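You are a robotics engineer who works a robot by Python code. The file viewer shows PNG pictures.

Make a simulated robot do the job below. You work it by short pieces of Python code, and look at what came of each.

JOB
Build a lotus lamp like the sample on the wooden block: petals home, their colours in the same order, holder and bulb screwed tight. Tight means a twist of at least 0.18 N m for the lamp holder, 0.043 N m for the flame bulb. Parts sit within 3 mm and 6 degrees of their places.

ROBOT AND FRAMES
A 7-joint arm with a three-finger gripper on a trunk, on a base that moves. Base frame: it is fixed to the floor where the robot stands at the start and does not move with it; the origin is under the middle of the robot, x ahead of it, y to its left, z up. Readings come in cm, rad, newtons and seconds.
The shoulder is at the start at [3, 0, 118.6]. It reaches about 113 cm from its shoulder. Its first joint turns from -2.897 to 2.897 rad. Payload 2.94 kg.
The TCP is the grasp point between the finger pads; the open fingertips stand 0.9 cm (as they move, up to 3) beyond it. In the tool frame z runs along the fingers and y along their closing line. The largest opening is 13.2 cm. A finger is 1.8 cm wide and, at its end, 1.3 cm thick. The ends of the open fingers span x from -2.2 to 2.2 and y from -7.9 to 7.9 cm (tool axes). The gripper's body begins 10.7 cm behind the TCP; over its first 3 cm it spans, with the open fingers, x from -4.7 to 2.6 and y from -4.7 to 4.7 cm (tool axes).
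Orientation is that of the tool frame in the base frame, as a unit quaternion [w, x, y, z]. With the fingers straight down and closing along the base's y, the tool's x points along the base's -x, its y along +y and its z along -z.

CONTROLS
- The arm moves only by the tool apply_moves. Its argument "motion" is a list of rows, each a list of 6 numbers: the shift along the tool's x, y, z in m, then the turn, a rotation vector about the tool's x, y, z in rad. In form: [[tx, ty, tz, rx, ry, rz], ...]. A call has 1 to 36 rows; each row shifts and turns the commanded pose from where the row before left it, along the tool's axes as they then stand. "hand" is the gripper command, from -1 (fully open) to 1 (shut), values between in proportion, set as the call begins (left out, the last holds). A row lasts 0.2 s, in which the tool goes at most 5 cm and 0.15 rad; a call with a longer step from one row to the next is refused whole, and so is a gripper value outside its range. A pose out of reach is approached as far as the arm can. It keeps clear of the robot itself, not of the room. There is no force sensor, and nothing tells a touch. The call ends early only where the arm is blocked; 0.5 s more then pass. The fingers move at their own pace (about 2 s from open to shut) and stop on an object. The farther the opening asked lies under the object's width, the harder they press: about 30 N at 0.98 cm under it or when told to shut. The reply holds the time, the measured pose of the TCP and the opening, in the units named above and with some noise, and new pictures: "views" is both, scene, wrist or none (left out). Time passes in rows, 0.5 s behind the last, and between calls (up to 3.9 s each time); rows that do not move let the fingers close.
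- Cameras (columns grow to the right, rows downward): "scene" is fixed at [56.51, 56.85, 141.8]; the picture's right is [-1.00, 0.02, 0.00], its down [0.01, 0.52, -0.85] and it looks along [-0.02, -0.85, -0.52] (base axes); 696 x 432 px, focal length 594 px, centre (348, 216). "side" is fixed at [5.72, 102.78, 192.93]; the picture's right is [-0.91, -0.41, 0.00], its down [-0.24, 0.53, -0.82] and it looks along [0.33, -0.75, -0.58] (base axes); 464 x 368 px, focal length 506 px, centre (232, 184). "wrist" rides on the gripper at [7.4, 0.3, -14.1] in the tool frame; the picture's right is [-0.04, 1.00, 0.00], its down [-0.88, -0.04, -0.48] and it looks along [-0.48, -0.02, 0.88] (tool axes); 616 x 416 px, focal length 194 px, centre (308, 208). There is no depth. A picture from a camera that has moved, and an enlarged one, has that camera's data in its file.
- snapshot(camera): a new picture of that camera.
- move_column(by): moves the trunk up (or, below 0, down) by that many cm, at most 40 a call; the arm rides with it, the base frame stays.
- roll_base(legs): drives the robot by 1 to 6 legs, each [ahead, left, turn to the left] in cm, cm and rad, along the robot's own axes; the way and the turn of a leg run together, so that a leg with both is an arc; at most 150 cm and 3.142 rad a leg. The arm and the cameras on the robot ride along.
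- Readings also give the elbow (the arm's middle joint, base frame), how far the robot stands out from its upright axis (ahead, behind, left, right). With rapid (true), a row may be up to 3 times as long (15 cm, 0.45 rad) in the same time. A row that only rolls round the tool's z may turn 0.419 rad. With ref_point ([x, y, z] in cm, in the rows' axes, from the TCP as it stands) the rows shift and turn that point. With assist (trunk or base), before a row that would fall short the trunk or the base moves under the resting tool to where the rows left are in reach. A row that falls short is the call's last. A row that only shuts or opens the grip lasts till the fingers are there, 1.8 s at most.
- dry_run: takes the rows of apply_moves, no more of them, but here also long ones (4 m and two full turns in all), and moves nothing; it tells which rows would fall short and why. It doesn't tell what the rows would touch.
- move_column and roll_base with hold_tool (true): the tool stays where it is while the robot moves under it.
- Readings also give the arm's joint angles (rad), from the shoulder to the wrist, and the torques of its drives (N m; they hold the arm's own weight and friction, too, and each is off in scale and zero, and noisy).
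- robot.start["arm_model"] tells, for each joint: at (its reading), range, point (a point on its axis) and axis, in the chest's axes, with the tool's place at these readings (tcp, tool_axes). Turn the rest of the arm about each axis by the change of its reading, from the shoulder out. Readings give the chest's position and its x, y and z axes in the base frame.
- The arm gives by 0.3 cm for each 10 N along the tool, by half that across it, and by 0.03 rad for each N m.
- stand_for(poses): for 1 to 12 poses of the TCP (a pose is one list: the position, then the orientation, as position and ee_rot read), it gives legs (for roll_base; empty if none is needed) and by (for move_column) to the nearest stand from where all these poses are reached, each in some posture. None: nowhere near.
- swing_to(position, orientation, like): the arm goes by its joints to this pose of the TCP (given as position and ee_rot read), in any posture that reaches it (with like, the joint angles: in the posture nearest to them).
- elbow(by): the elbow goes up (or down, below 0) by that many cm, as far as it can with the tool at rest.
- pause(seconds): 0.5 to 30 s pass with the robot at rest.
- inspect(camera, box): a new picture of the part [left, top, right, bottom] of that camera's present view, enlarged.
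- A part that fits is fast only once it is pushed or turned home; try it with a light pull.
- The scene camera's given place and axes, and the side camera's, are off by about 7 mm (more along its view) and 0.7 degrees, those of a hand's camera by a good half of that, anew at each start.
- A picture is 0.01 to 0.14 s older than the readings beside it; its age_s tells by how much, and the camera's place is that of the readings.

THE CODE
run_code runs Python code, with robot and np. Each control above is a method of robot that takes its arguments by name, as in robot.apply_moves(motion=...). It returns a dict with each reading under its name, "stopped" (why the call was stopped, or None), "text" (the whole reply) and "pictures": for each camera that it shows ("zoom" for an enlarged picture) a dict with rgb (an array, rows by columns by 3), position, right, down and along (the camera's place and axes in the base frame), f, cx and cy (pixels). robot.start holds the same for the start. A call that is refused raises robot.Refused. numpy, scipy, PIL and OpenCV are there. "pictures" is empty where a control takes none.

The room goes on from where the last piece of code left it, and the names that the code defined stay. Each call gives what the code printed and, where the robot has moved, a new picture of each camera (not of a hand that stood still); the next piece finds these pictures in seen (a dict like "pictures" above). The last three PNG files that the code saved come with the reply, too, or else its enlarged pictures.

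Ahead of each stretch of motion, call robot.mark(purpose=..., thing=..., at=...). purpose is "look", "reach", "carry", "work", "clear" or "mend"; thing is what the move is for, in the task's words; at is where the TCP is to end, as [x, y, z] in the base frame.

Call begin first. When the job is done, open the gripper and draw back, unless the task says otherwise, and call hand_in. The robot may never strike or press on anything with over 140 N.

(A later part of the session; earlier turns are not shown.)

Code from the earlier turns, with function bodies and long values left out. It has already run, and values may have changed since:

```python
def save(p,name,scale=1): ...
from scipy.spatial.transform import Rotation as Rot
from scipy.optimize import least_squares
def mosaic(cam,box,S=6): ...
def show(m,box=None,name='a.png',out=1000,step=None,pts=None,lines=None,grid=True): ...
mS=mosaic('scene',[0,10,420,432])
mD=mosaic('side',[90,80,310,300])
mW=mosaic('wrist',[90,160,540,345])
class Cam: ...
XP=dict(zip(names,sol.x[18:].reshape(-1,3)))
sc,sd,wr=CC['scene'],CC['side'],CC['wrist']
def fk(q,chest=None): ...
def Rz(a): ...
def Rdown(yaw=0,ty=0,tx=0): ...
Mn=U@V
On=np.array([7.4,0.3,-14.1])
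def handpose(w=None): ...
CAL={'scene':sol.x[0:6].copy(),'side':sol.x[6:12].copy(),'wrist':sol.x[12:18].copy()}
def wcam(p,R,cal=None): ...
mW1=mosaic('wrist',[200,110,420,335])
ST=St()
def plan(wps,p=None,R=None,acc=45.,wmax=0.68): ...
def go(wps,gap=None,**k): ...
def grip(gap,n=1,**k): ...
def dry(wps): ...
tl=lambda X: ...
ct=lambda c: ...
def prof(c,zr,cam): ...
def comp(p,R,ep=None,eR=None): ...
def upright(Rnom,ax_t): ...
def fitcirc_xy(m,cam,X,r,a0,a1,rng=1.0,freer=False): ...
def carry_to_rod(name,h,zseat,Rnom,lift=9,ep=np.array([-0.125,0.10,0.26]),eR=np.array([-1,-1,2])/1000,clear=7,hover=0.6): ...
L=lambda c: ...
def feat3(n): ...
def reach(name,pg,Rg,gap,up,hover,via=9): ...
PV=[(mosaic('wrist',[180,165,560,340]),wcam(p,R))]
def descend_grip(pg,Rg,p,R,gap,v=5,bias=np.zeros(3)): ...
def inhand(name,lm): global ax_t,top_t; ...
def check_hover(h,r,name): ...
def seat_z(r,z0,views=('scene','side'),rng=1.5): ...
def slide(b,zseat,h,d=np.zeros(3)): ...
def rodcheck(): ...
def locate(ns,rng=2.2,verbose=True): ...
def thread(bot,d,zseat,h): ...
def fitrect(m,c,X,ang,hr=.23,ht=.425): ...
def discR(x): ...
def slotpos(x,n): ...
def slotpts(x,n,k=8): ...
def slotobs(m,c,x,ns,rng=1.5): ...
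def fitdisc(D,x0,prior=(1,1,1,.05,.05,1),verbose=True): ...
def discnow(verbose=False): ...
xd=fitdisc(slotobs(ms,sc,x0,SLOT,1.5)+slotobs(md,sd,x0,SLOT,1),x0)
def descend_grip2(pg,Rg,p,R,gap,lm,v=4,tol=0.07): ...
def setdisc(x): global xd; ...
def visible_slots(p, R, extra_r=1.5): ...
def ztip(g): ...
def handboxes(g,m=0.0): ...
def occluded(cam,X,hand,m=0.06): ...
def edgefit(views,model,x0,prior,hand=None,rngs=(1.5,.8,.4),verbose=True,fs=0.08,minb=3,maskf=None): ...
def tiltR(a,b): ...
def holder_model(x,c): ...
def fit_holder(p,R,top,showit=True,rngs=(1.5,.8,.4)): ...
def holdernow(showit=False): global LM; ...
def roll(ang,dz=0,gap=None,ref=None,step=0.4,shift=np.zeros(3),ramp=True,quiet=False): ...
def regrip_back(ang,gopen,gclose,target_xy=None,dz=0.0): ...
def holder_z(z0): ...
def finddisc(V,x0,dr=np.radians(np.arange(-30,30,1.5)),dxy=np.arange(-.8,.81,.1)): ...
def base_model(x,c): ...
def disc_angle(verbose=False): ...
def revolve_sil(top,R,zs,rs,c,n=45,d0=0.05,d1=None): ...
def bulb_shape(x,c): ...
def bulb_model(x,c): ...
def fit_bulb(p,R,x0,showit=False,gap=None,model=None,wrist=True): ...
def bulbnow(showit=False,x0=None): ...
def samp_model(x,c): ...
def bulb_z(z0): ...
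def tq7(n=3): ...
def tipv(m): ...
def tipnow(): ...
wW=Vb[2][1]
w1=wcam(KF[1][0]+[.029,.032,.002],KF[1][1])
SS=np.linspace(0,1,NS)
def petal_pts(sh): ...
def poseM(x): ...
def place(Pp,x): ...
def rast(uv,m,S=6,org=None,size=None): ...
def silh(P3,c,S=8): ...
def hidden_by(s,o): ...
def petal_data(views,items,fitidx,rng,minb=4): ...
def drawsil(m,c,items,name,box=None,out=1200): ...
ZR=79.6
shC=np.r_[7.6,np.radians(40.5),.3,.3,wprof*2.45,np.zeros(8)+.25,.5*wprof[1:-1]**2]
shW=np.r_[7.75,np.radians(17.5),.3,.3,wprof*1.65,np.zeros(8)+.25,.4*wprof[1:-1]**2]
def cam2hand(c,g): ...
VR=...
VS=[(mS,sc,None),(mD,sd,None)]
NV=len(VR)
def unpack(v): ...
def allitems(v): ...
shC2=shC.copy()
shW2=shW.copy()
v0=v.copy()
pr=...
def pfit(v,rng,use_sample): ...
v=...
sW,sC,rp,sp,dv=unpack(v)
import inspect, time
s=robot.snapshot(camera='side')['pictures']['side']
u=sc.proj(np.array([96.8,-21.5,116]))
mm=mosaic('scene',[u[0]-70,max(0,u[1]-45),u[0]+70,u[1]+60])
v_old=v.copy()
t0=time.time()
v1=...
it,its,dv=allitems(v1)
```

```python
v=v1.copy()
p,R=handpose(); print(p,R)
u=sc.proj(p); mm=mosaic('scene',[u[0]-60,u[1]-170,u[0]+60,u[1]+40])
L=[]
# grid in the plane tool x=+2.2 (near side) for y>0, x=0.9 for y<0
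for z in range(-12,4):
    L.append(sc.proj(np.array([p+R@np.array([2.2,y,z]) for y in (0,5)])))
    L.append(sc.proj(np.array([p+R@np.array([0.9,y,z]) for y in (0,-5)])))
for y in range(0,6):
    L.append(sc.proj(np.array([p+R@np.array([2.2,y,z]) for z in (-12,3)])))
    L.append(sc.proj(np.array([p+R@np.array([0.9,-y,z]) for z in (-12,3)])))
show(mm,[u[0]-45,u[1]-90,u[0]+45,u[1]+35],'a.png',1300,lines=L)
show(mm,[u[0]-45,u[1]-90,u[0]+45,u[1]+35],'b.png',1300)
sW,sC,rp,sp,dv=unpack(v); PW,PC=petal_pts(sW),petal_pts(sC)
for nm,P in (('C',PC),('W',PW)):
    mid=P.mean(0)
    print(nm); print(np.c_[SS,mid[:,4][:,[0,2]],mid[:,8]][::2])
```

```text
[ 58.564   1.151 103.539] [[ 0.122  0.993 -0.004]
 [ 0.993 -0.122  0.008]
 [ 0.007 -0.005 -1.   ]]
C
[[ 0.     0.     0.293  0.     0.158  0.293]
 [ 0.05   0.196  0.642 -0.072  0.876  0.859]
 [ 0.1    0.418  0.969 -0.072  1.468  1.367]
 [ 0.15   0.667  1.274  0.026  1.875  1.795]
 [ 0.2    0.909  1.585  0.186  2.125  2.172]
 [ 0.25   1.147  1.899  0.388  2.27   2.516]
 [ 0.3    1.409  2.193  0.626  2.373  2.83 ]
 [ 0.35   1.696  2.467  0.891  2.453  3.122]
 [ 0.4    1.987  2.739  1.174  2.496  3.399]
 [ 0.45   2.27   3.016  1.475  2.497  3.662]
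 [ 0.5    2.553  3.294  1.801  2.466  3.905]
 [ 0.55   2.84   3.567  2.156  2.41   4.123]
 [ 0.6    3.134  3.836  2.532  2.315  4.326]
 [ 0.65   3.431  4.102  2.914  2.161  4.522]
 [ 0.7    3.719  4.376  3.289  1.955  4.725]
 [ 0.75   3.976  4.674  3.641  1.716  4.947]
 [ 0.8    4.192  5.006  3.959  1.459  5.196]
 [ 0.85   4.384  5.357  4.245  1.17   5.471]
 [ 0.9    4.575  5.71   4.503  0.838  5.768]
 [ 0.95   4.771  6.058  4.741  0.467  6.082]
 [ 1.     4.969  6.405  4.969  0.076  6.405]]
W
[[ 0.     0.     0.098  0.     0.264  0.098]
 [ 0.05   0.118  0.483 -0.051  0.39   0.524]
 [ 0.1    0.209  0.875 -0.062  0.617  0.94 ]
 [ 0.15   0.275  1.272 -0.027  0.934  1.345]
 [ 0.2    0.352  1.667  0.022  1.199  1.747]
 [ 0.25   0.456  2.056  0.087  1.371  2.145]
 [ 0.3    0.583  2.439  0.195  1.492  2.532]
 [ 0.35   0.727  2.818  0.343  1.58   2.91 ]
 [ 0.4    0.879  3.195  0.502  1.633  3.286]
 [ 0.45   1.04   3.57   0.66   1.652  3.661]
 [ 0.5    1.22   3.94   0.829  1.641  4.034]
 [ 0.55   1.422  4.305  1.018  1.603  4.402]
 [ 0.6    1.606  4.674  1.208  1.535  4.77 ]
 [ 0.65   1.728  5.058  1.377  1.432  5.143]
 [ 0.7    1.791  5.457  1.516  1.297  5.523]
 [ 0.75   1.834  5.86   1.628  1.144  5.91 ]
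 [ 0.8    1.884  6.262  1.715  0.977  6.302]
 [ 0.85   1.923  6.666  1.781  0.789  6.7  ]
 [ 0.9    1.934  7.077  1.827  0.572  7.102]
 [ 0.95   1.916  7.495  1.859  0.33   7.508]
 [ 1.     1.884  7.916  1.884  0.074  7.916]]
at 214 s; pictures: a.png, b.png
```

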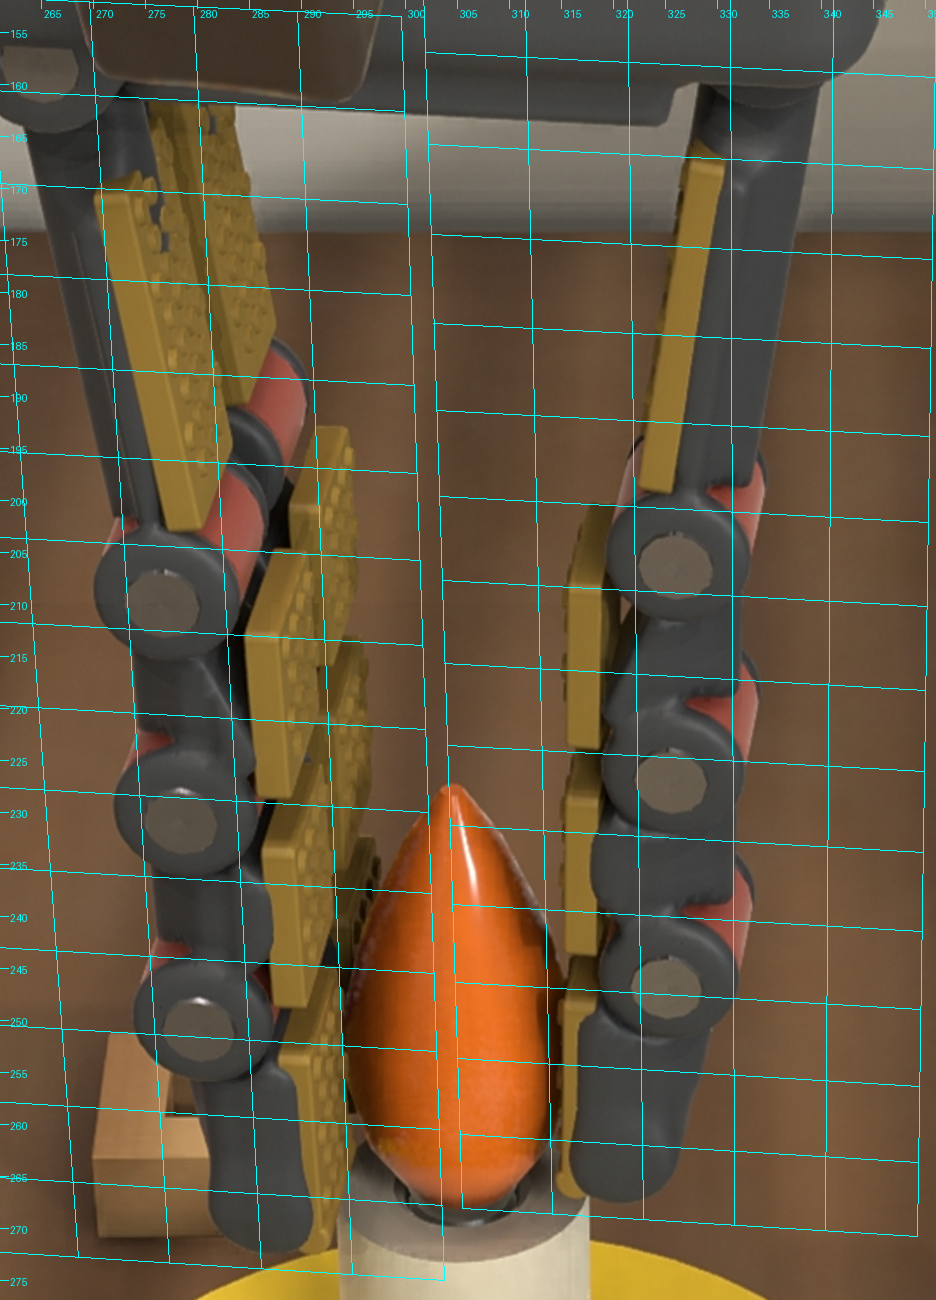

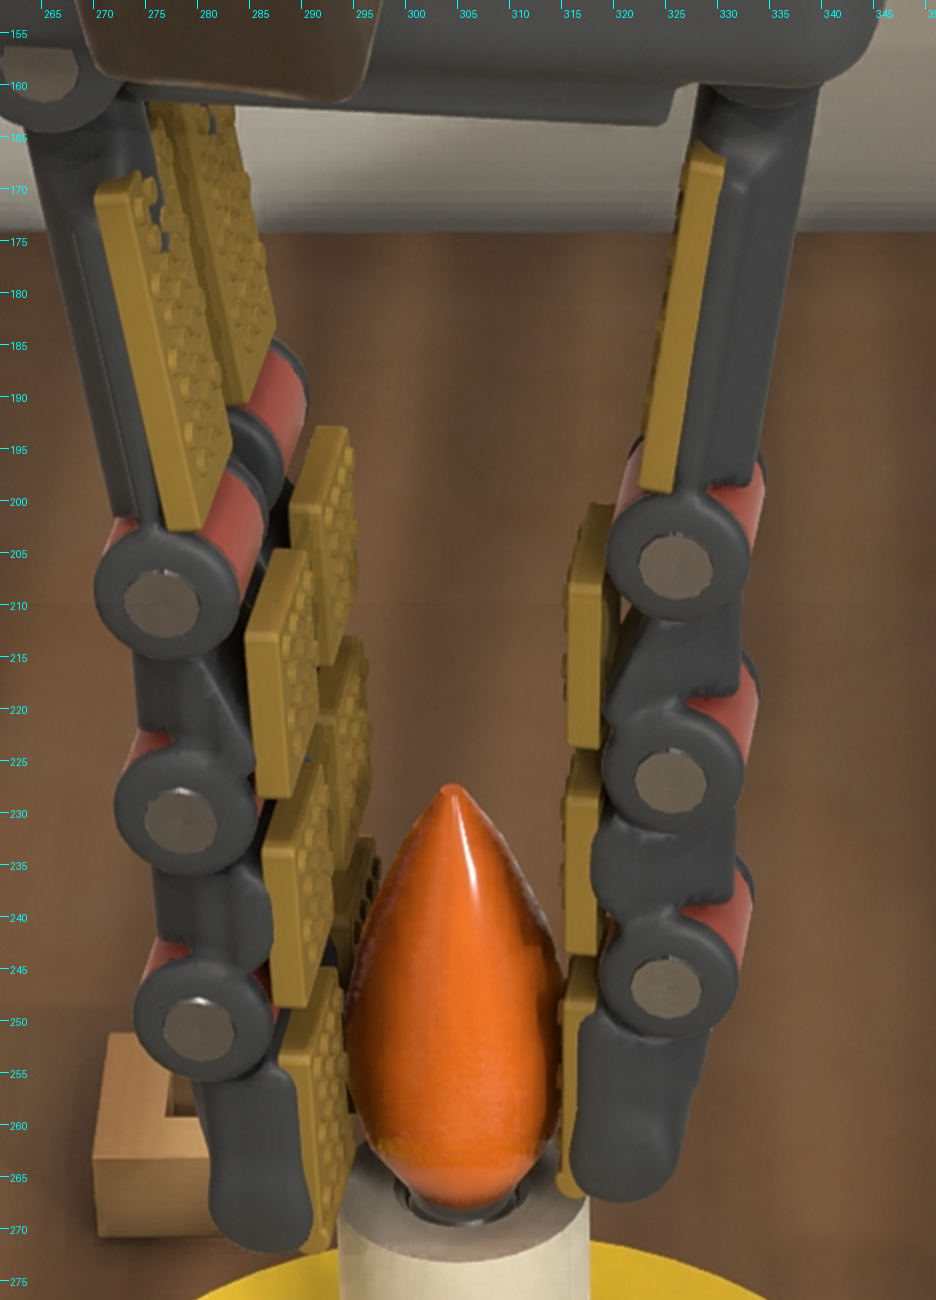

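```python
from scipy.spatial import cKDTree
from scipy.ndimage import zoom as ndzoom
def dense(P,th=0.3):
    mid=P.mean(0); nn=(P[1]-P[0]); nn/=np.linalg.norm(nn,axis=-1,keepdims=True)
    Q=np.stack([mid-nn*th/2,mid+nn*th/2])
    return np.stack([ndzoom(Q[...,k],(1,3,3),order=1) for k in range(3)],-1)
DC,DW=dense(PC),dense(PW)
def fdist(X,g):
    """X in tool frame with z measured from the fingertip (<=0 behind). signed distance to each of 3 fingers"""
    out=[]
    for xc,sg in ((0,-1),(1.3,1),(-1.3,1)):
        h=-X[:,2]; y=X[:,1]*sg-g/2
        th=np.interp(h,[0,.55,1.9,2.3,30],[1.25,1.33,1.65,2.0,2.0]); hw=np.interp(h,[0,1.9,2.1],[.9,.9,1.08])
        r=np.where(y>.6,.5,.2)
        d=np.c_[np.abs(X[:,0]-xc)-hw,np.maximum(-y,y-th)+r,-h+r]
        dyz=np.linalg.norm(np.maximum(d[:,1:],0),axis=1)+np.minimum(d[:,1:].max(1),0)-r
        e=np.c_[d[:,0],dyz]; out.append(np.linalg.norm(np.maximum(e,0),axis=1)+np.minimum(e.max(1),0))
    return np.array(out)
def gripeval(xc,zt,be,op=.5):
    R=Rdown(0,np.radians(be)); p=np.array([xc,0,zt]); X=(DC.reshape(-1,3)-p)@R
    res=[]
    for x0,sg in ((0,-1),(1.3,1),(-1.3,1)):
        k=(np.abs(X[:,0]-x0)<.85)&(X[:,2]<-.2)
        if not k.any(): res.append((0,0,0)); continue
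        Y=X[k]; i=(Y[:,1]*sg).argmax(); res.append((Y[i,1]*sg,Y[i,0],-Y[i,2]))
    g=res[0][0]+max(res[1][0],res[2][0]); g=2*max(r[0] for r in res)+op
    cl=[]
    for a in (-60,60):
        N=(DC.reshape(-1,3)+[4.2,0,0])@Rz(np.radians(a)).T-[4.2,0,0]; cl.append(fdist((N-p)@R,g).min())
    return np.array(res),cl
for be in (-5,0,10,20,30):
    for xc,zt in [(1.35,2.6),(1.8,2.8),(2.2,2.8),(2.2,3.2),(2.4,3.5),(2.6,3.0),(2.6,3.6),(2.8,3.8),(3.0,3.2),(3.0,3.6),(3.2,3.9),(3.5,3.5),(3.5,4.2)]:
        r,cl=gripeval(xc,zt,be); print(be,xc,zt,'single',r[0].round(2),'inner',r[1].round(2),'outer',r[2].round(2),'clear',np.round(cl,2))
```

```text
-5 1.35 2.6 single [2.5  0.03 1.05] inner [2.46 0.49 0.69] outer [ 2.48 -0.49  1.04] clear [-0.5  -0.58]
-5 1.8 2.8 single [2.5  0.5  0.89] inner [2.5  0.5  0.89] outer [ 2.42 -0.49  1.14] clear [-0.19 -0.66]
-5 2.2 2.8 single [2.5  0.71 0.7 ] inner [2.5  0.9  0.93] outer [ 2.34 -0.48  1.34] clear [ 0.11 -0.7 ]
-5 2.2 3.2 single [2.5  0.74 0.3 ] inner [2.5  0.93 0.53] outer [ 2.32 -0.51  0.97] clear [ 0.18 -0.61]
-5 2.4 3.5 single [2.49 0.69 0.2 ] inner [2.5  1.16 0.25] outer [ 2.25 -0.48  0.77] clear [ 0.41 -0.42]
-5 2.6 3.0 single [2.48 0.79 0.75] inner [2.5  1.31 0.76] outer [ 2.2  -0.45  1.33] clear [ 0.51 -0.48]
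-5 2.6 3.6 single [2.47 0.73 0.22] inner [2.5  1.31 0.2 ] outer [ 2.17 -0.46  0.76] clear [ 0.61 -0.35]
-5 2.8 3.8 single [2.43 0.84 0.43] inner [2.48 1.25 0.21] outer [ 2.04 -0.51  0.69] clear [ 0.83 -0.19]
-5 3.0 3.2 single [2.43 0.8  0.81] inner [2.5  1.73 0.6 ] outer [ 1.97 -0.49  1.37] clear [ 0.92 -0.21]
-5 3.0 3.6 single [2.43 0.83 0.42] inner [2.5  1.76 0.2 ] outer [ 1.97 -0.46  0.97] clear [ 0.98 -0.15]
-5 3.2 3.9 single [2.38 0.81 0.25] inner [2.47 1.55 0.21] outer [ 1.82 -0.49  0.82] clear [1.22 0.02]
-5 3.5 3.5 single [2.32 0.82 0.78] inner [2.5  2.15 0.42] outer [ 1.65 -0.47  1.39] clear [1.43 0.21]
-5 3.5 4.2 single [2.23 0.8  0.43] inner [2.38 1.32 0.21] outer [ 1.61 -0.46  0.73] clear [1.58 0.41]
0 1.35 2.6 single [2.5  0.13 1.05] inner [2.47 0.46 0.74] outer [ 2.47 -0.5   1.16] clear [-0.41 -0.58]
0 1.8 2.8 single [2.5  0.58 0.85] inner [2.5  0.58 0.85] outer [ 2.41 -0.45  1.21] clear [-0.09 -0.7 ]
0 2.2 2.8 single [2.5  0.77 0.63] inner [2.5  0.98 0.85] outer [ 2.3  -0.48  1.44] clear [ 0.23 -0.68]
0 2.2 3.2 single [2.5  0.77 0.23] inner [2.5  0.98 0.45] outer [ 2.3  -0.48  1.04] clear [ 0.26 -0.53]
0 2.4 3.5 single [2.48 0.81 0.43] inner [2.5  1.08 0.23] outer [ 2.23 -0.47  0.84] clear [ 0.48 -0.31]
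0 2.6 3.0 single [2.48 0.8  0.72] inner [2.5  1.38 0.65] outer [ 2.14 -0.46  1.43] clear [ 0.62 -0.42]
0 2.6 3.6 single [2.46 0.85 0.45] inner [2.49 1.17 0.21] outer [ 2.14 -0.46  0.83] clear [ 0.67 -0.22]
0 2.8 3.8 single [2.42 0.81 0.39] inner [2.47 1.1  0.21] outer [ 2.   -0.51  0.77] clear [ 0.9  -0.04]
0 3.0 3.2 single [2.42 0.81 0.78] inner [2.5  1.78 0.45] outer [ 1.89 -0.49  1.48] clear [ 1.01 -0.13]
0 3.0 3.6 single [2.42 0.81 0.38] inner [2.49 1.57 0.21] outer [ 1.89 -0.49  1.08] clear [ 1.04 -0.11]
0 3.2 3.9 single [2.37 0.77 0.21] inner [2.44 1.33 0.22] outer [ 1.78 -0.47  0.9 ] clear [1.29 0.12]
0 3.5 3.5 single [2.3  0.82 0.74] inner [2.5  2.12 0.27] outer [ 1.57 -0.45  1.51] clear [1.5 0.3]
0 3.5 4.2 single [2.23 0.83 0.36] inner [2.32 1.08 0.23] outer [ 1.57 -0.45  0.81] clear [1.65 0.55]
10 1.35 2.6 single [2.5  0.3  1.01] inner [2.49 0.46 0.8 ] outer [ 2.44 -0.49  1.41] clear [-0.28 -0.61]
10 1.8 2.8 single [2.5  0.71 0.73] inner [2.5  0.71 0.73] outer [ 2.35 -0.45  1.44] clear [ 0.04 -0.64]
10 2.2 2.8 single [2.5  0.82 0.54] inner [2.5  1.11 0.66] outer [ 2.17 -0.51  1.72] clear [ 0.42 -0.57]
10 2.2 3.2 single [2.5  0.67 0.25] inner [2.5  1.04 0.27] outer [ 2.23 -0.46  1.24] clear [ 0.38 -0.35]
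10 2.4 3.5 single [2.47 0.83 0.33] inner [2.48 0.92 0.24] outer [ 2.14 -0.49  1.03] clear [ 0.57 -0.07]
10 2.6 3.0 single [2.47 0.82 0.66] inner [2.5  1.47 0.4 ] outer [ 1.97 -0.48  1.72] clear [ 0.78 -0.3 ]
10 2.6 3.6 single [2.44 0.81 0.39] inner [2.47 1.01 0.2 ] outer [ 2.04 -0.47  1.03] clear [0.77 0.05]
10 2.8 3.8 single [2.41 0.82 0.29] inner [2.43 0.92 0.2 ] outer [ 1.93 -0.48  0.94] clear [1.   0.26]
10 3.0 3.2 single [2.4  0.82 0.71] inner [2.5  1.74 0.23] outer [ 1.7  -0.49  1.79] clear [ 1.14 -0.02]
10 3.0 3.6 single [2.41 0.81 0.27] inner [2.46 1.31 0.23] outer [ 1.78 -0.46  1.3 ] clear [1.15 0.12]
10 3.2 3.9 single [2.32 0.62 0.2 ] inner [2.38 1.08 0.21] outer [ 1.65 -0.46  1.12] clear [1.39 0.43]
10 3.5 3.5 single [2.25 0.82 0.67] inner [2.46 1.81 0.24] outer [ 1.25 -0.47  1.93] clear [1.62 0.44]
10 3.5 4.2 single [2.2  0.82 0.25] inner [2.23 0.88 0.21] outer [ 1.39 -0.48  1.08] clear [1.76 0.85]
20 1.35 2.6 single [2.5  0.48 0.94] inner [2.5  0.48 0.94] outer [ 2.38 -0.46  1.74] clear [-0.14 -0.61]
20 1.8 2.8 single [2.5  0.83 0.6 ] inner [2.5  0.83 0.6 ] outer [ 2.23 -0.48  1.81] clear [ 0.19 -0.51]
20 2.2 2.8 single [2.5  0.84 0.5 ] inner [2.5  1.21 0.46] outer [ 1.97 -0.48  2.1 ] clear [ 0.57 -0.43]
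20 2.2 3.2 single [2.49 0.63 0.24] inner [2.5  0.97 0.26] outer [ 2.07 -0.48  1.56] clear [ 0.46 -0.13]
20 2.4 3.5 single [2.47 0.84 0.24] inner [2.47 0.84 0.24] outer [ 2.   -0.49  1.32] clear [0.67 0.17]
20 2.6 3.0 single [2.45 0.84 0.62] inner [2.5  1.45 0.25] outer [ 1.7  -0.47  2.17] clear [ 0.88 -0.18]
20 2.6 3.6 single [2.43 0.82 0.3 ] inner [2.44 0.87 0.24] outer [ 1.89 -0.47  1.32] clear [0.87 0.32]
20 2.8 3.8 single [2.38 0.76 0.25] inner [2.38 0.76 0.25] outer [ 1.78 -0.48  1.24] clear [1.09 0.55]
20 3.0 3.2 single [2.37 0.84 0.66] inner [2.48 1.58 0.21] outer [ 1.3  -0.47  2.38] clear [1.23 0.12]
20 3.0 3.6 single [2.38 0.75 0.23] inner [2.42 1.15 0.21] outer [ 1.48 -0.48  1.77] clear [1.24 0.44]
20 3.2 3.9 single [2.27 0.82 0.34] inner [2.32 0.92 0.23] outer [ 1.39 -0.46  1.53] clear [1.5  0.78]
20 3.5 3.5 single [2.2  0.83 0.62] inner [2.4  1.57 0.24] outer [ 0.4  -0.45  2.89] clear [1.71 0.66]
20 3.5 4.2 single [2.14 0.76 0.21] inner [2.14 0.76 0.21] outer [ 1.05 -0.47  1.56] clear [1.88 1.21]
30 1.35 2.6 single [2.5  0.63 0.84] inner [2.5  0.63 0.84] outer [ 2.2  -0.49  2.32] clear [ 0.01 -0.61]
30 1.8 2.8 single [2.5  0.63 0.36] inner [2.5  0.92 0.45] outer [ 1.97 -0.46  2.35] clear [ 0.3  -0.36]
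30 2.2 2.8 single [2.48 0.84 0.53] inner [2.5  1.27 0.25] outer [ 1.48 -0.46  2.91] clear [ 0.65 -0.2 ]
30 2.2 3.2 single [2.48 0.61 0.25] inner [2.49 0.95 0.21] outer [ 1.78 -0.48  2.12] clear [0.55 0.09]
30 2.4 3.5 single [2.45 0.8  0.21] inner [2.45 0.8  0.21] outer [ 1.78 -0.45  1.76] clear [0.78 0.4 ]
30 2.6 3.0 single [2.42 0.84 0.64] inner [2.48 1.37 0.24] outer [ 0.7  -0.45  2.77] clear [0.96 0.12]
30 2.6 3.6 single [2.42 0.83 0.21] inner [2.42 0.83 0.21] outer [ 1.57 -0.47  1.89] clear [0.97 0.57]
30 2.8 3.8 single [2.35 0.72 0.24] inner [2.35 0.72 0.24] outer [ 1.44 -0.46  1.81] clear [1.2  0.83]
30 3.0 3.2 single [2.32 0.83 0.68] inner [2.44 1.44 0.23] outer [0. 0. 0.] clear [1.31 0.44]
30 3.0 3.6 single [2.35 0.71 0.22] inner [2.37 1.03 0.25] outer [ 0.42 -0.45  1.98] clear [1.35 0.76]
30 3.2 3.9 single [2.25 0.83 0.25] inner [2.25 0.83 0.25] outer [ 0.   -0.45  1.28] clear [1.61 1.12]
30 3.5 3.5 single [2.14 0.85 0.59] inner [2.34 1.44 0.21] outer [0. 0. 0.] clear [1.81 0.96]
30 3.5 4.2 single [2.04 0.68 0.25] inner [2.04 0.68 0.25] outer [0. 0. 0.] clear [2.02 1.58]
at 214 s; pictures: none, as the robot has not moved
```

```python
print({k:XP[k].round(2) for k in ('blk1','blk2','blk3','rack1','rack2')})
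# block outline check
def boxpts(lo_,hi_,st=.5):
    g=[np.linspace(a,b,int((b-a)/st)+2) for a,b in zip(lo_,hi_)]; P=np.stack(np.meshgrid(*g,indexing='ij'),-1); k=np.zeros(P.shape[:3],bool)
    k[0]=k[-1]=True; k[:,0]=k[:,-1]=True; k[:,:,0]=k[:,:,-1]=True; return P[k]
def revpts(c,prof,n=36):
    return np.concatenate([np.c_[c[0]+r*np.cos(np.linspace(0,2*np.pi,n)),c[1]+r*np.sin(np.linspace(0,2*np.pi,n)),np.full(n,z)] for r,z in prof])
def lamp_pts(c):
    z=c[2]; prof=[(r,z) for r in np.arange(1.5,5.01,.5)]+[(5,z-.7),(5,z-1.4)]+[(1.5,z+h) for h in np.arange(0,4.5,.5)]+[(1.26,z+h) for h in np.arange(5,7.6,.5)]+[(.95,z+8),(.7,z+8.5),(.4,z+9.1),(.05,z+9.65)]
    prof+=[(5.2,z-11.5),(6.6,z-17.2),(5,z-16.3)]
    return revpts(c,prof)
it,its,dv=allitems(v)
RACK={i:rp[i].copy() for i in range(12)}     # 0-5 white, 6-11 coloured, still in the racks
PLACED={}
def seat(n):
    p,R=slotpos(xd,n); return p,R
def obstacles(skip=None):
    O={'lamp':lamp_pts(xd[:3]),'sample':np.concatenate([lamp_pts(np.array([96.8,-21.5,112.9]))]+[P.reshape(-1,3) for P in its]),'block':boxpts([88.3,-29.4,78.2],[104,-12.5,95.4],.7)}
    O['rack']=np.concatenate([place(PW if i<6 else PC,x).reshape(-1,3) for i,x in RACK.items() if i!=skip]+[boxpts([72.8,-52,78.2],[75.8,-11,79.6],1),boxpts([80.3,-52,78.2],[83.3,-11,79.6],1)])
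    if skip in RACK: O['own']=place(PW if skip<6 else PC,RACK[skip]).reshape(-1,3)
    for n in PLACED:
        if n==skip: continue
        p,R=seat(n); O[n]=(DW if n[0]=='I' else DC).reshape(-1,3)[::2]@R.T+p
    return O
def bdist(X,lo_,hi_):
    d=np.maximum(lo_-X,X-hi_); return np.linalg.norm(np.maximum(d,0),axis=1)+np.minimum(d.max(1),0)
def hand_dist(X,p,R,g):
    Y=(X-p)@R; Y=Y[np.linalg.norm(Y-[0,0,-12],axis=1)<28]
    if not len(Y): return 9.,9.
    Z=Y[Y[:,2]>-8]; f=fdist(Z-[0,0,ztip(g)],g).min() if len(Z) else 9.
    b=min(bdist(Y,np.array([-4.7,-4.7,-18.5]),np.array([2.6,4.7,-10.7])).min(),bdist(Y,np.array([-2.3,-max(4.4,g/2+2),-11]),np.array([2.3,max(4.4,g/2+2),-6.5])).min(),
          bdist(Y,np.array([2,-1.6,-21]),np.array([9.6,2.2,-12.8])).min(),np.where((Y[:,2]<-18)&(Y[:,2]>-35),np.hypot(Y[:,0],Y[:,1])-4,9).min())
    return f,b
def check(poses,g,skip=None,held=None,p0=None,R0=None):
    O=obstacles(skip); out={}
    ps=[(ST.p if p0 is None else p0,ST.R if R0 is None else R0)]+list(poses); Q=[]
    for (a,A),(b,B) in zip(ps[:-1],ps[1:]):
        k=int(np.linalg.norm(a-b)/1.2)+1; rv=Rot.from_matrix(A.T@B).as_rotvec()
        Q+=[(a+(b-a)*s,A@Rot.from_rotvec(rv*s).as_matrix()) for s in np.arange(1,k+1)/k]
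    for n,X in O.items():
        if n=='own' and held is not None: continue
        d=np.array([hand_dist(X,p,R,g) for p,R in Q]); o=[round(d[:,0].min(),2),round(d[:,1].min(),2)]
        if held is not None:
            tr=cKDTree(X); o.append(round(min(tr.query(held@R.T+p)[0].min() for p,R in Q),2))
        if min(o)<4: out[n]=[float(x) for x in o]
    print('clear (fingers, body, held)',out)
def grippose(x,xc,zt,be,g=5.):
    p,R=poseM(x); Rg=Rdown(0,np.radians(be)); return p+R@(np.array([xc,0,zt])-Rg[:,2]*ztip(g)),R@Rg
for be,xc,zt in [(-7,2.35,2.85),(-4,2.25,2.85),(-7,2.2,2.7)]:
    print(gripeval(xc,zt,be,.3))
    pg,Rg=grippose(RACK[6],xc,zt,be); print(pg); check([(pg,Rg)],5.6,6,p0=pg+[0,0,1],R0=Rg)
pg,Rg=grippose(RACK[6],2.35,2.85,-7); ph=pg-Rg[:,2]*4
wps=[(ST.p+[0,0,8.5],None,14,2.5),((77,-12,101),Rg,22,6),(ph-Rg[:,2]*2,Rg,15,2),(ph,Rg,8)]
check(plan(wps),5.6,6); dry(wps)
```

```text
{'blk1': array([ 62.54, -26.98,  79.86]), 'blk2': array([ 62.63, -30.63,  79.77]), 'blk3': array([ 62.63, -26.96,  78.21]), 'rack1': array([ 72.99, -50.91,  79.66]), 'rack2': array([ 73.13, -11.81,  79.63])}
(array([[ 2.501,  0.838,  0.689],
       [ 2.501,  1.02 ,  0.927],
       [ 2.297, -0.499,  1.339]]), [np.float64(0.23431830752202754), np.float64(-0.637740311275271)])
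[ 84.194 -14.381  84.743]
clear (fingers, body, held) {'sample': [9.0, 2.36], 'block': [1.95, 0.28], 'rack': [0.1, 6.05], 'own': [0.3, 5.87]}
(array([[ 2.501,  0.773,  0.637],
       [ 2.501,  0.967,  0.866],
       [ 2.318, -0.464,  1.329]]), [np.float64(0.22518332236611738), np.float64(-0.648651755465103)])
[ 84.231 -14.381  84.753]
clear (fingers, body, held) {'sample': [9.0, 1.8], 'block': [1.9, 0.05], 'rack': [0.11, 6.15], 'own': [0.3, 5.72]}
(array([[ 2.501,  0.67 ,  0.82 ],
       [ 2.501,  0.853,  1.058],
       [ 2.354, -0.47 ,  1.396]]), [np.float64(0.0705348676091953), np.float64(-0.7145762534722575)])
[ 84.035 -14.382  84.602]
clear (fingers, body, held) {'sample': [9.0, 2.51], 'block': [2.06, 0.24], 'rack': [0.07, 5.83], 'own': [0.3, 5.76]}
clear (fingers, body, held) {'lamp': [1.41, 5.18], 'sample': [5.87, 3.45], 'block': [2.16, 2.42], 'rack': [2.62, 9.0], 'own': [2.36, 9.0]}
22 every row is in reach
at 214 s; pictures: scene, wrist, side
```

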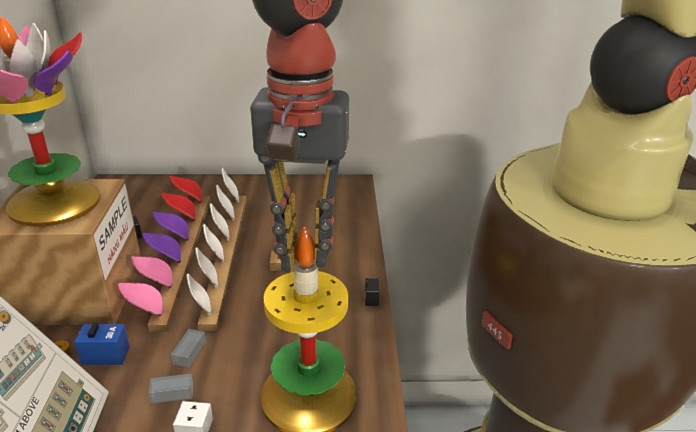

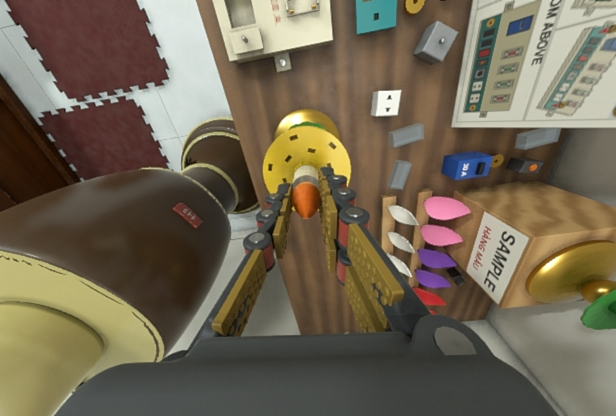

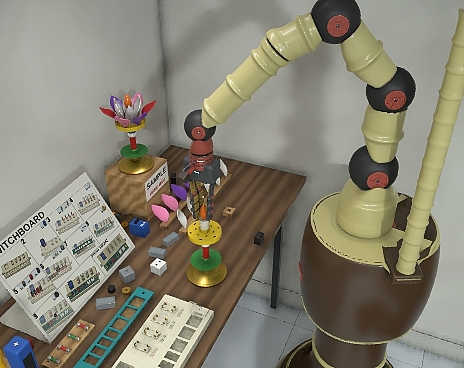

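```python
robot.mark(purpose='clear',thing='flame bulb',at=[float(x) for x in ST.p+[0,0,8.5]])
grip(5.6,1)
robot.mark(purpose='reach',thing='pink petal',at=[float(x) for x in pg])
go(wps)
u=sc.proj(ST.hp); mm=mosaic('scene',[60,110,230,330]); show(mm,name='a.png',out=1200)
mw=mosaic('wrist',[230,130,390,290]); c=wcam(*handpose()); drawsil(mw,c,[place(PC,RACK[6]),place(PC,RACK[7]),place(PW,RACK[0])],'b.png',out=1100)
disc_angle()
```

```text
t 215.3 rows 1 hand [ 58.535   1.121 103.458] err [-0.285  0.091  0.103] rot err mrad [ 0.5 -3.   0.3] gap 5.56 q [0.079, -0.028, 0.567, 1.852, 0.01, 0.749, 2.065] tq [0.05, -18.75, -16.57, -9.77, -0.1, -0.09, -0.02] 
t 220.8 rows 22 hand [ 83.864 -13.908  88.956] err [-0.094  0.406  0.221] rot err mrad [-2.4 -5.5  1.6] gap 5.56 q [0.419, 0.599, 0.504, 1.283, -0.028, 0.688, 0.058] tq [0.56, -33.54, -20.5, -10.04, -0.09, 0.02, -0.01] 
disc [58.713  1.288 95.849] tilt [-0.3 -0.1] ang 39.41 20
at 221 s; pictures: scene, wrist, side, a.png, b.png
```

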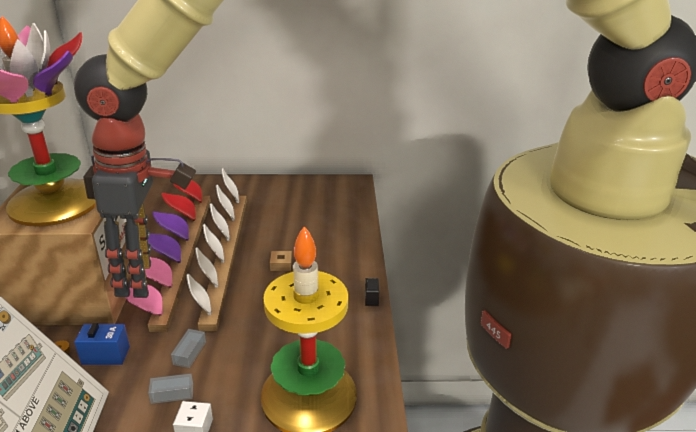

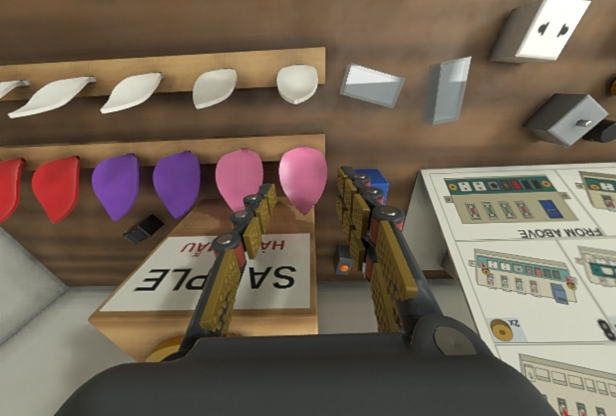

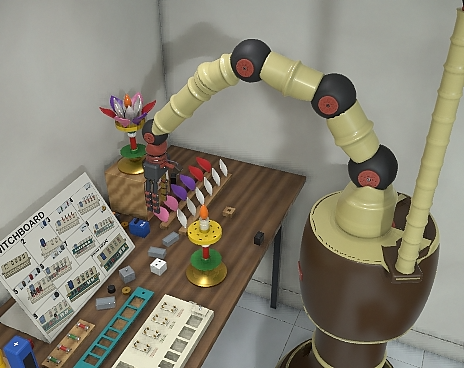

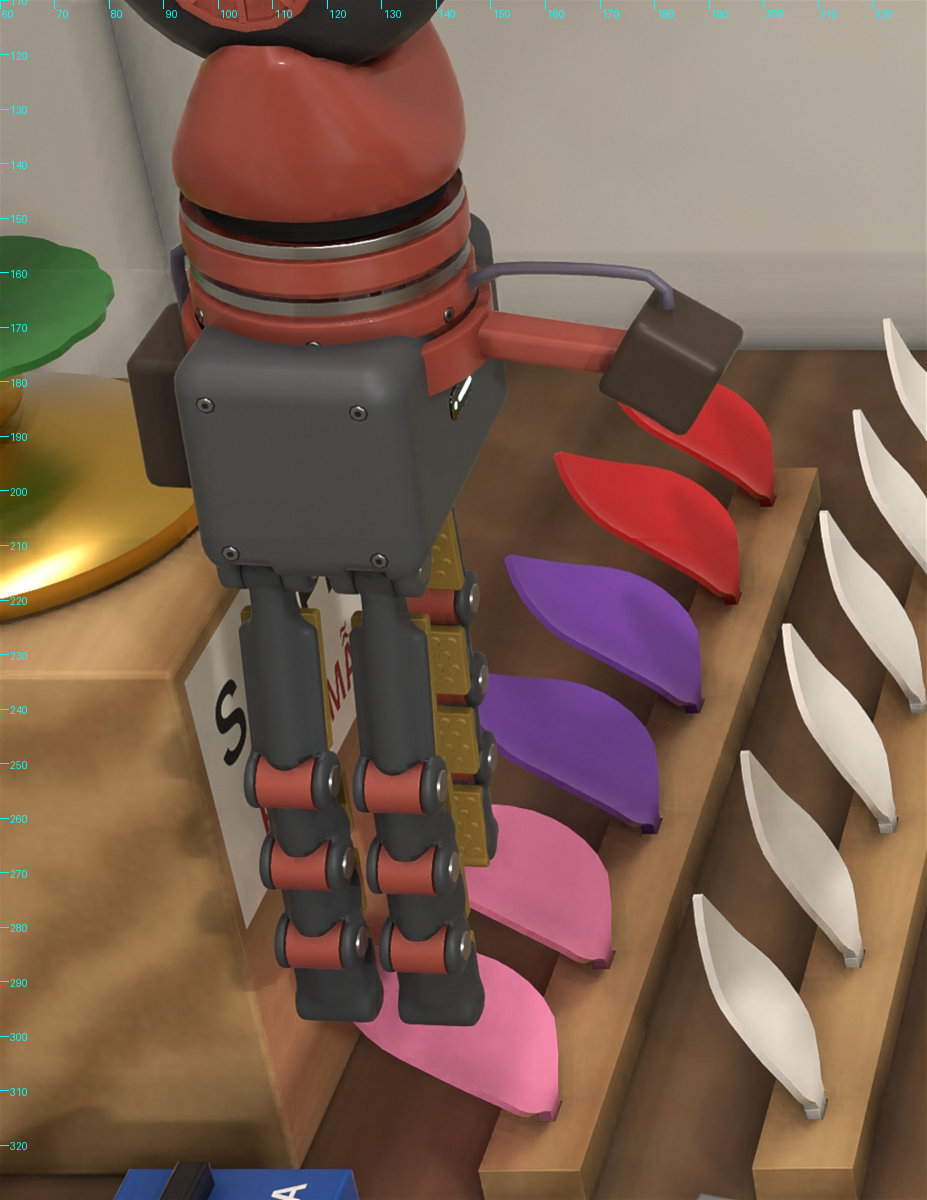

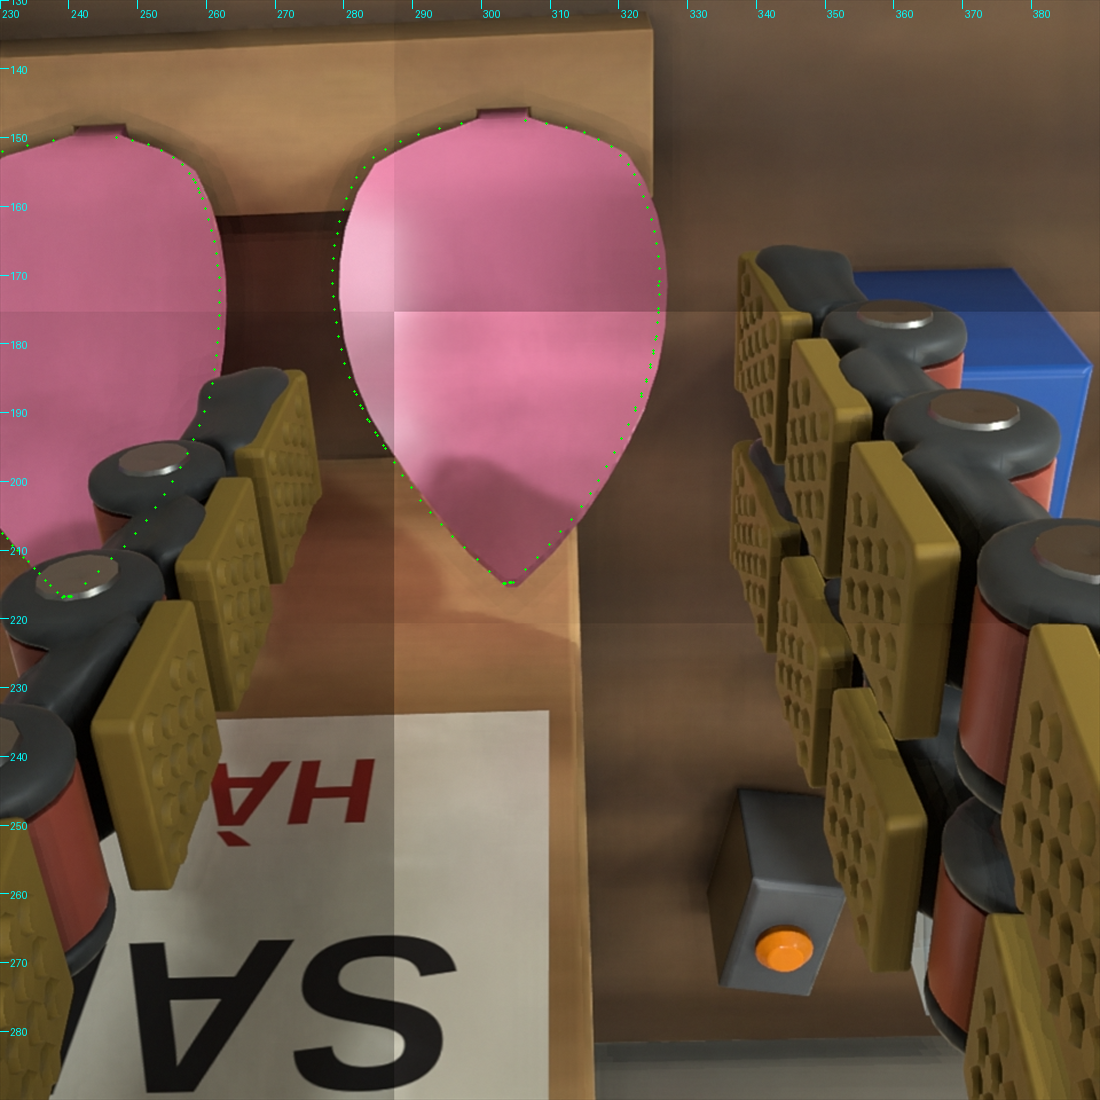

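```python
a,b,pts,axs=fk(ST.r['joint angles'],None); print('wrist joint in tool frame',(pts[5]-a)@b,(pts[6]-a)@b)
pb=ST.hp+ST.hR@((pts[5]-a)@b); print(sc.proj(pb),594/((pb-sc.pos)@sc.R[:,2]))
BALL=(pts[5]-a)@b
def hand_dist(X,p,R,g):
    Y=(X-p)@R; Y=Y[np.linalg.norm(Y-[0,0,-14],axis=1)<28]
    if not len(Y): return 9.,9.
    Z=Y[Y[:,2]>-8]; f=fdist(Z-[0,0,ztip(g)],g).min() if len(Z) else 9.
    A=np.array
    b=min(bdist(Y,A([-2.8,-4.7,-17.5]),A([2.8,4.7,-10.7])).min(),bdist(Y,A([-4.7,-2.5,-17]),A([0,2.5,-12])).min(),bdist(Y,A([-2.3,-max(4.4,g/2+2),-11]),A([2.3,max(4.4,g/2+2),-6.5])).min(),
          bdist(Y,A([2,-1.6,-18]),A([10,2.2,-13])).min(),np.where((Y[:,2]<-16)&(Y[:,2]>-28),np.hypot(Y[:,0],Y[:,1])-3.6,9).min(),(np.linalg.norm(Y-BALL,axis=1)-4.6).min())
    return f,b
def rackfix(i,g,draw=False):
    """pose of rack petal i as the hand camera sees it (in the frame of handpose)"""
    p,R=handpose(); c=wcam(p,R); P=PW if i<6 else PC; x0=RACK[i]
    u=c.proj(place(P,x0).reshape(-1,3)); box=[max(0,np.floor(u[:,0].min()-8)),max(0,np.floor(u[:,1].min()-8)),np.ceil(u[:,0].max()+8),np.ceil(u[:,1].max()+8)]
    m=mosaic('wrist',box); x=x0.copy(); pri=np.array([.15,.15,.06,.006,.004,.01])
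    oth=[place(PW if j<6 else PC,y) for j,y in RACK.items() if j!=i]
    for rng in (.3,.15,.08):
        D=petal_data([(m,c,(p,R,g))],[place(P,x)]+oth,[0],rng)
        f=lambda y:np.concatenate([((c.proj(place(P,y).reshape(-1,3)[idx])-e)*n).sum(1)*w*.5 for c,_,idx,e,n,w in D]+[(y-x0)/pri])
        o=least_squares(f,x,loss='soft_l1',x_scale=pri); x=o.x
    print('petal',i,'shift',(x-x0).round(3),len(o.fun),np.median(np.abs(o.fun)).round(2))
    if draw: drawsil(m,c,[place(P,x)],'b.png',out=900)
    return x,p,R
x6,p,R=rackfix(6,5.6,True)
for be in (-5,-3):
  for i in (6,7,8):
    pg,Rg=grippose(RACK[i],2.25,2.85,be); check([(pg+[0,0,2],Rg),(pg+[-2,0,6],Rg)],5.5,i,p0=pg,R0=Rg)
```

```text
wrist joint in tool frame [ -0.001   0.    -26.8  ] [ -0.005  -0.002 -19.8  ]
[111.783  92.262] 8.266027585990187
petal 6 shift [ 0.026  0.124  0.064  0.005  0.001 -0.003] 103 0.18
clear (fingers, body, held) {'sample': [5.93, 3.3], 'block': [1.91, 1.91], 'rack': [0.4, 6.95], 'own': [0.27, 6.77]}
clear (fingers, body, held) {'sample': [4.78, 1.92], 'block': [1.74, 1.88], 'rack': [0.36, 6.96], 'own': [0.27, 6.77]}
clear (fingers, body, held) {'sample': [4.51, 2.96], 'block': [1.77, 1.9], 'rack': [0.36, 6.96], 'own': [0.27, 6.77]}
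clear (fingers, body, held) {'sample': [5.57, 2.52], 'block': [1.83, 1.48], 'rack': [0.4, 7.06], 'own': [0.27, 6.66]}
clear (fingers, body, held) {'sample': [4.92, 0.99], 'block': [1.56, 1.46], 'rack': [0.37, 6.85], 'own': [0.28, 6.66]}
clear (fingers, body, held) {'sample': [4.65, 2.07], 'block': [1.59, 1.47], 'rack': [0.37, 6.86], 'own': [0.28, 6.66]}
at 221 s; pictures: b.png
```

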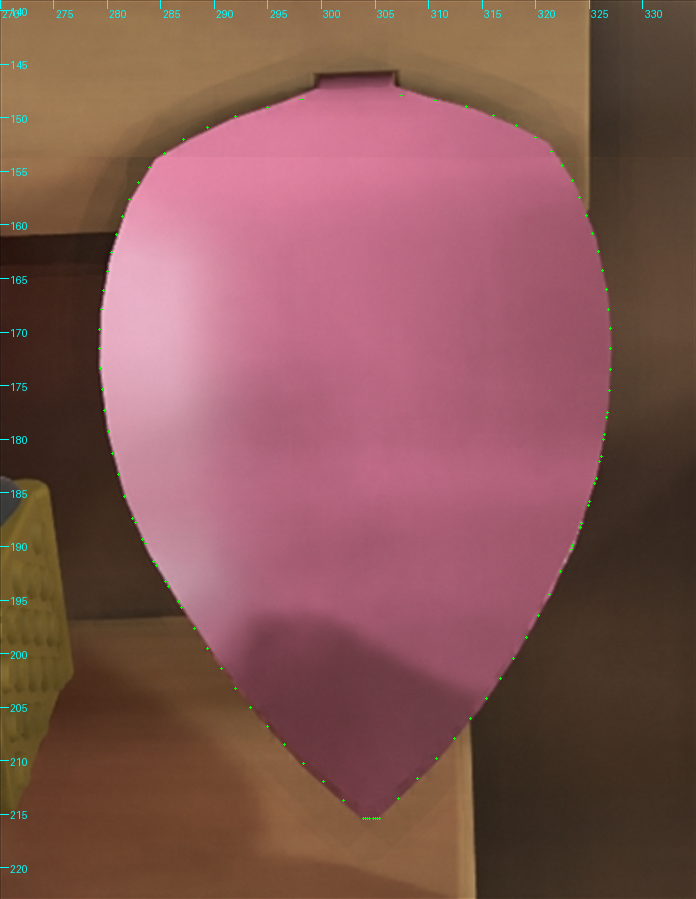

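```python
def errs(p,R): return p-ST.p,Rot.from_matrix(R@ST.R.T).as_rotvec()
GC=(2.25,2.85,-5)
pg,Rg=grippose(x6,*GC); ep,eR=errs(p,R); pc,Rc=comp(pg,Rg,ep,eR); print(pg,ep,eR)
go([(pc-Rg[:,2]*2.3,Rc,8,1),(pc,Rc,6)])
x6,p,R=rackfix(6,5.6,True)
pp,Rp=poseM(x6); print('fingertip in petal frame',Rp.T@(p+R[:,2]*ztip(5)-pp),np.degrees(Rot.from_matrix(Rdown(0,np.radians(GC[2])).T@Rp.T@R).as_rotvec()))
mm=mosaic('scene',[105,270,200,330]); show(mm,name='a.png',out=1000)
```

```text
[ 84.218 -14.291  84.814] [-0.094  0.406  0.221] [-0.002 -0.005  0.002]
t 222.2 rows 4 hand [ 84.081 -14.336  84.906] err [-0.232  0.362  0.313] rot err mrad [ 1.3 -2.8  0.3] gap 5.56 q [0.428, 0.695, 0.497, 1.218, -0.009, 0.705, 0.038] tq [0.02, -34.88, -20.46, -9.53, 0.05, 0.04, -0.01] 
petal 6 shift [-0.146  0.031  0.081  0.004  0.001 -0.004] 97 0.17
fingertip in petal frame [2.275 0.056 2.925] [-0.271  0.198  0.042]
at 222 s; pictures: scene, wrist, side, b.png, a.png
```

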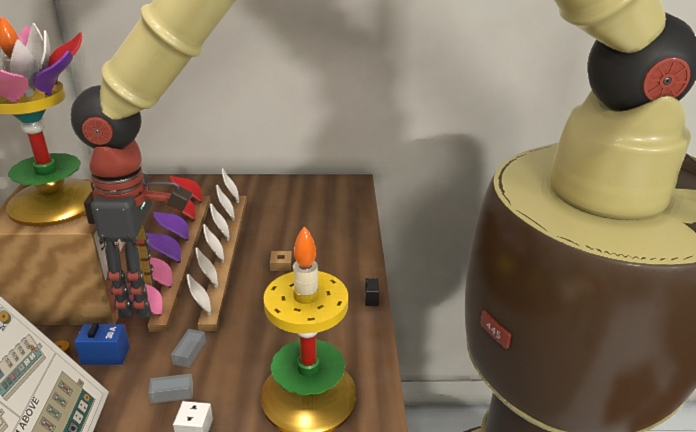

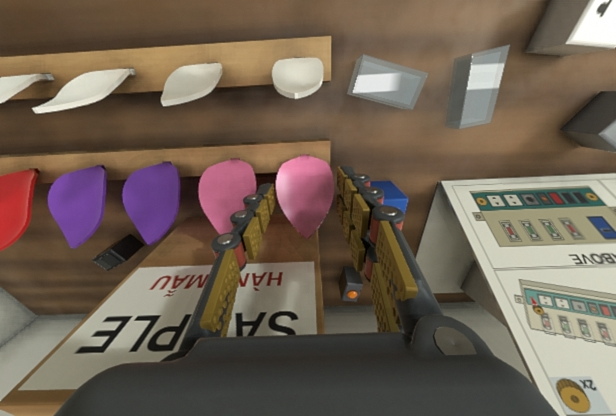

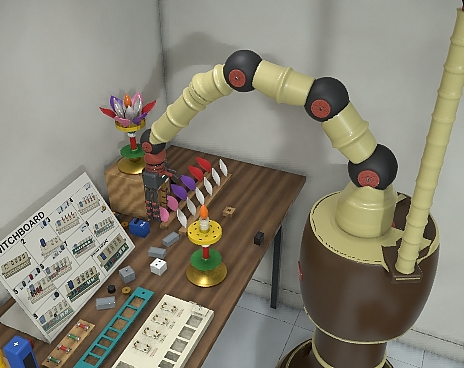

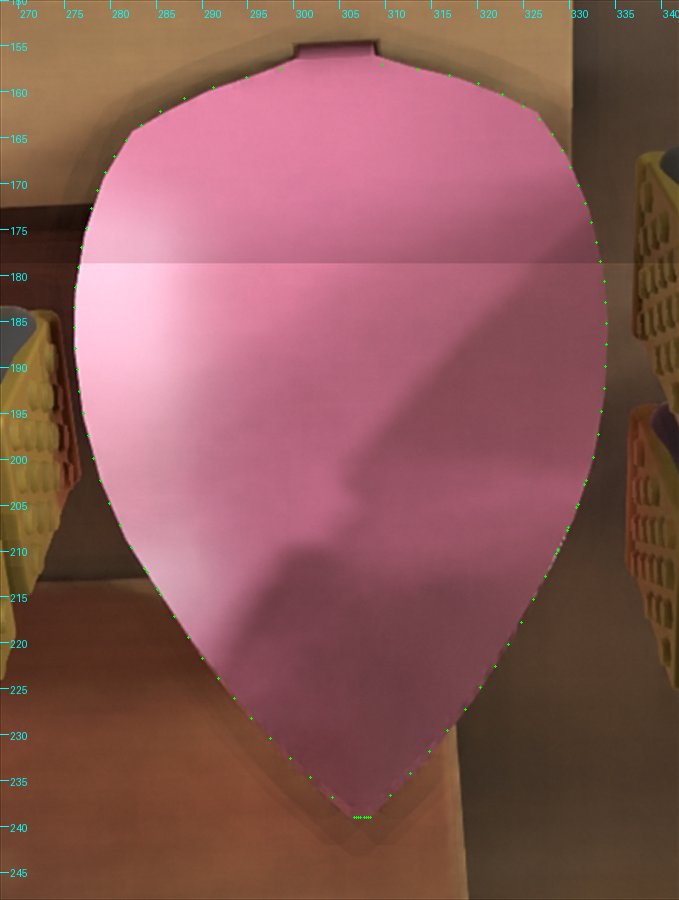

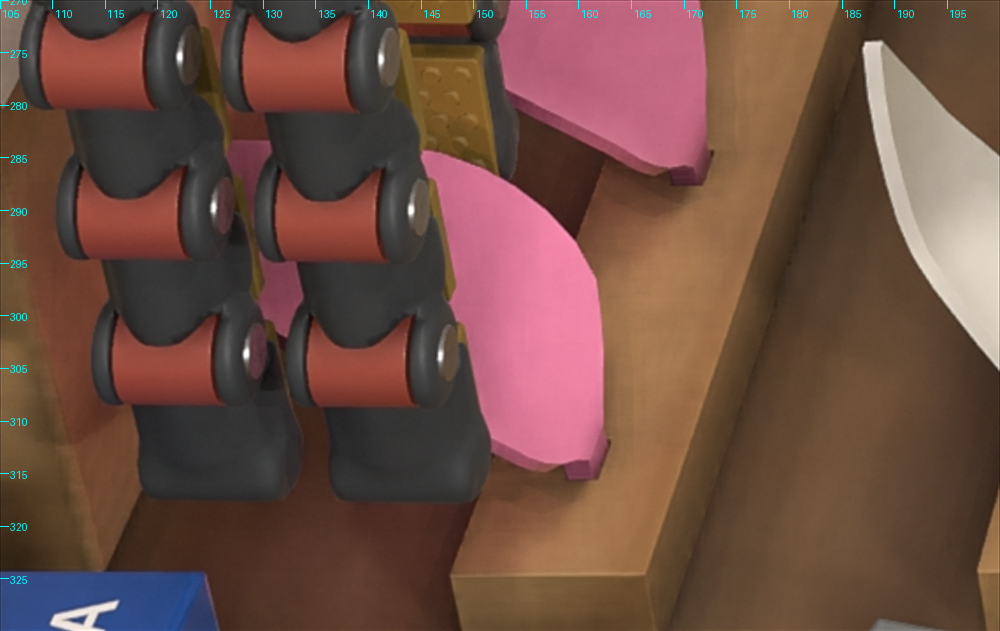

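```python
grip(4.35,1)
x6b,p,R=rackfix(6,4.8,True)
pp,Rp=poseM(x6b); print('fingertip in petal frame',Rp.T@(p+R[:,2]*ztip(5)-pp),np.degrees(Rot.from_matrix(Rdown(0,np.radians(GC[2])).T@Rp.T@R).as_rotvec()))
mm=mosaic('scene',[105,270,200,330]); show(mm,name='a.png',out=1000)
```

```text
t 223.0 rows 1 hand [ 84.104 -14.345  84.887] err [-0.209  0.352  0.294] rot err mrad [ 1.3 -1.6  0.3] gap 4.98 q [0.428, 0.695, 0.497, 1.218, -0.009, 0.707, 0.038] tq [0.34, -35.05, -20.19, -9.4, -0.08, 0.03, 0.0] 
petal 6 shift [-0.134  0.034  0.092 -0.     0.001  0.004] 77 0.25
fingertip in petal frame [2.284 0.012 2.896] [-0.513  0.26   0.503]
at 223 s; pictures: scene, wrist, side, b.png, a.png
```

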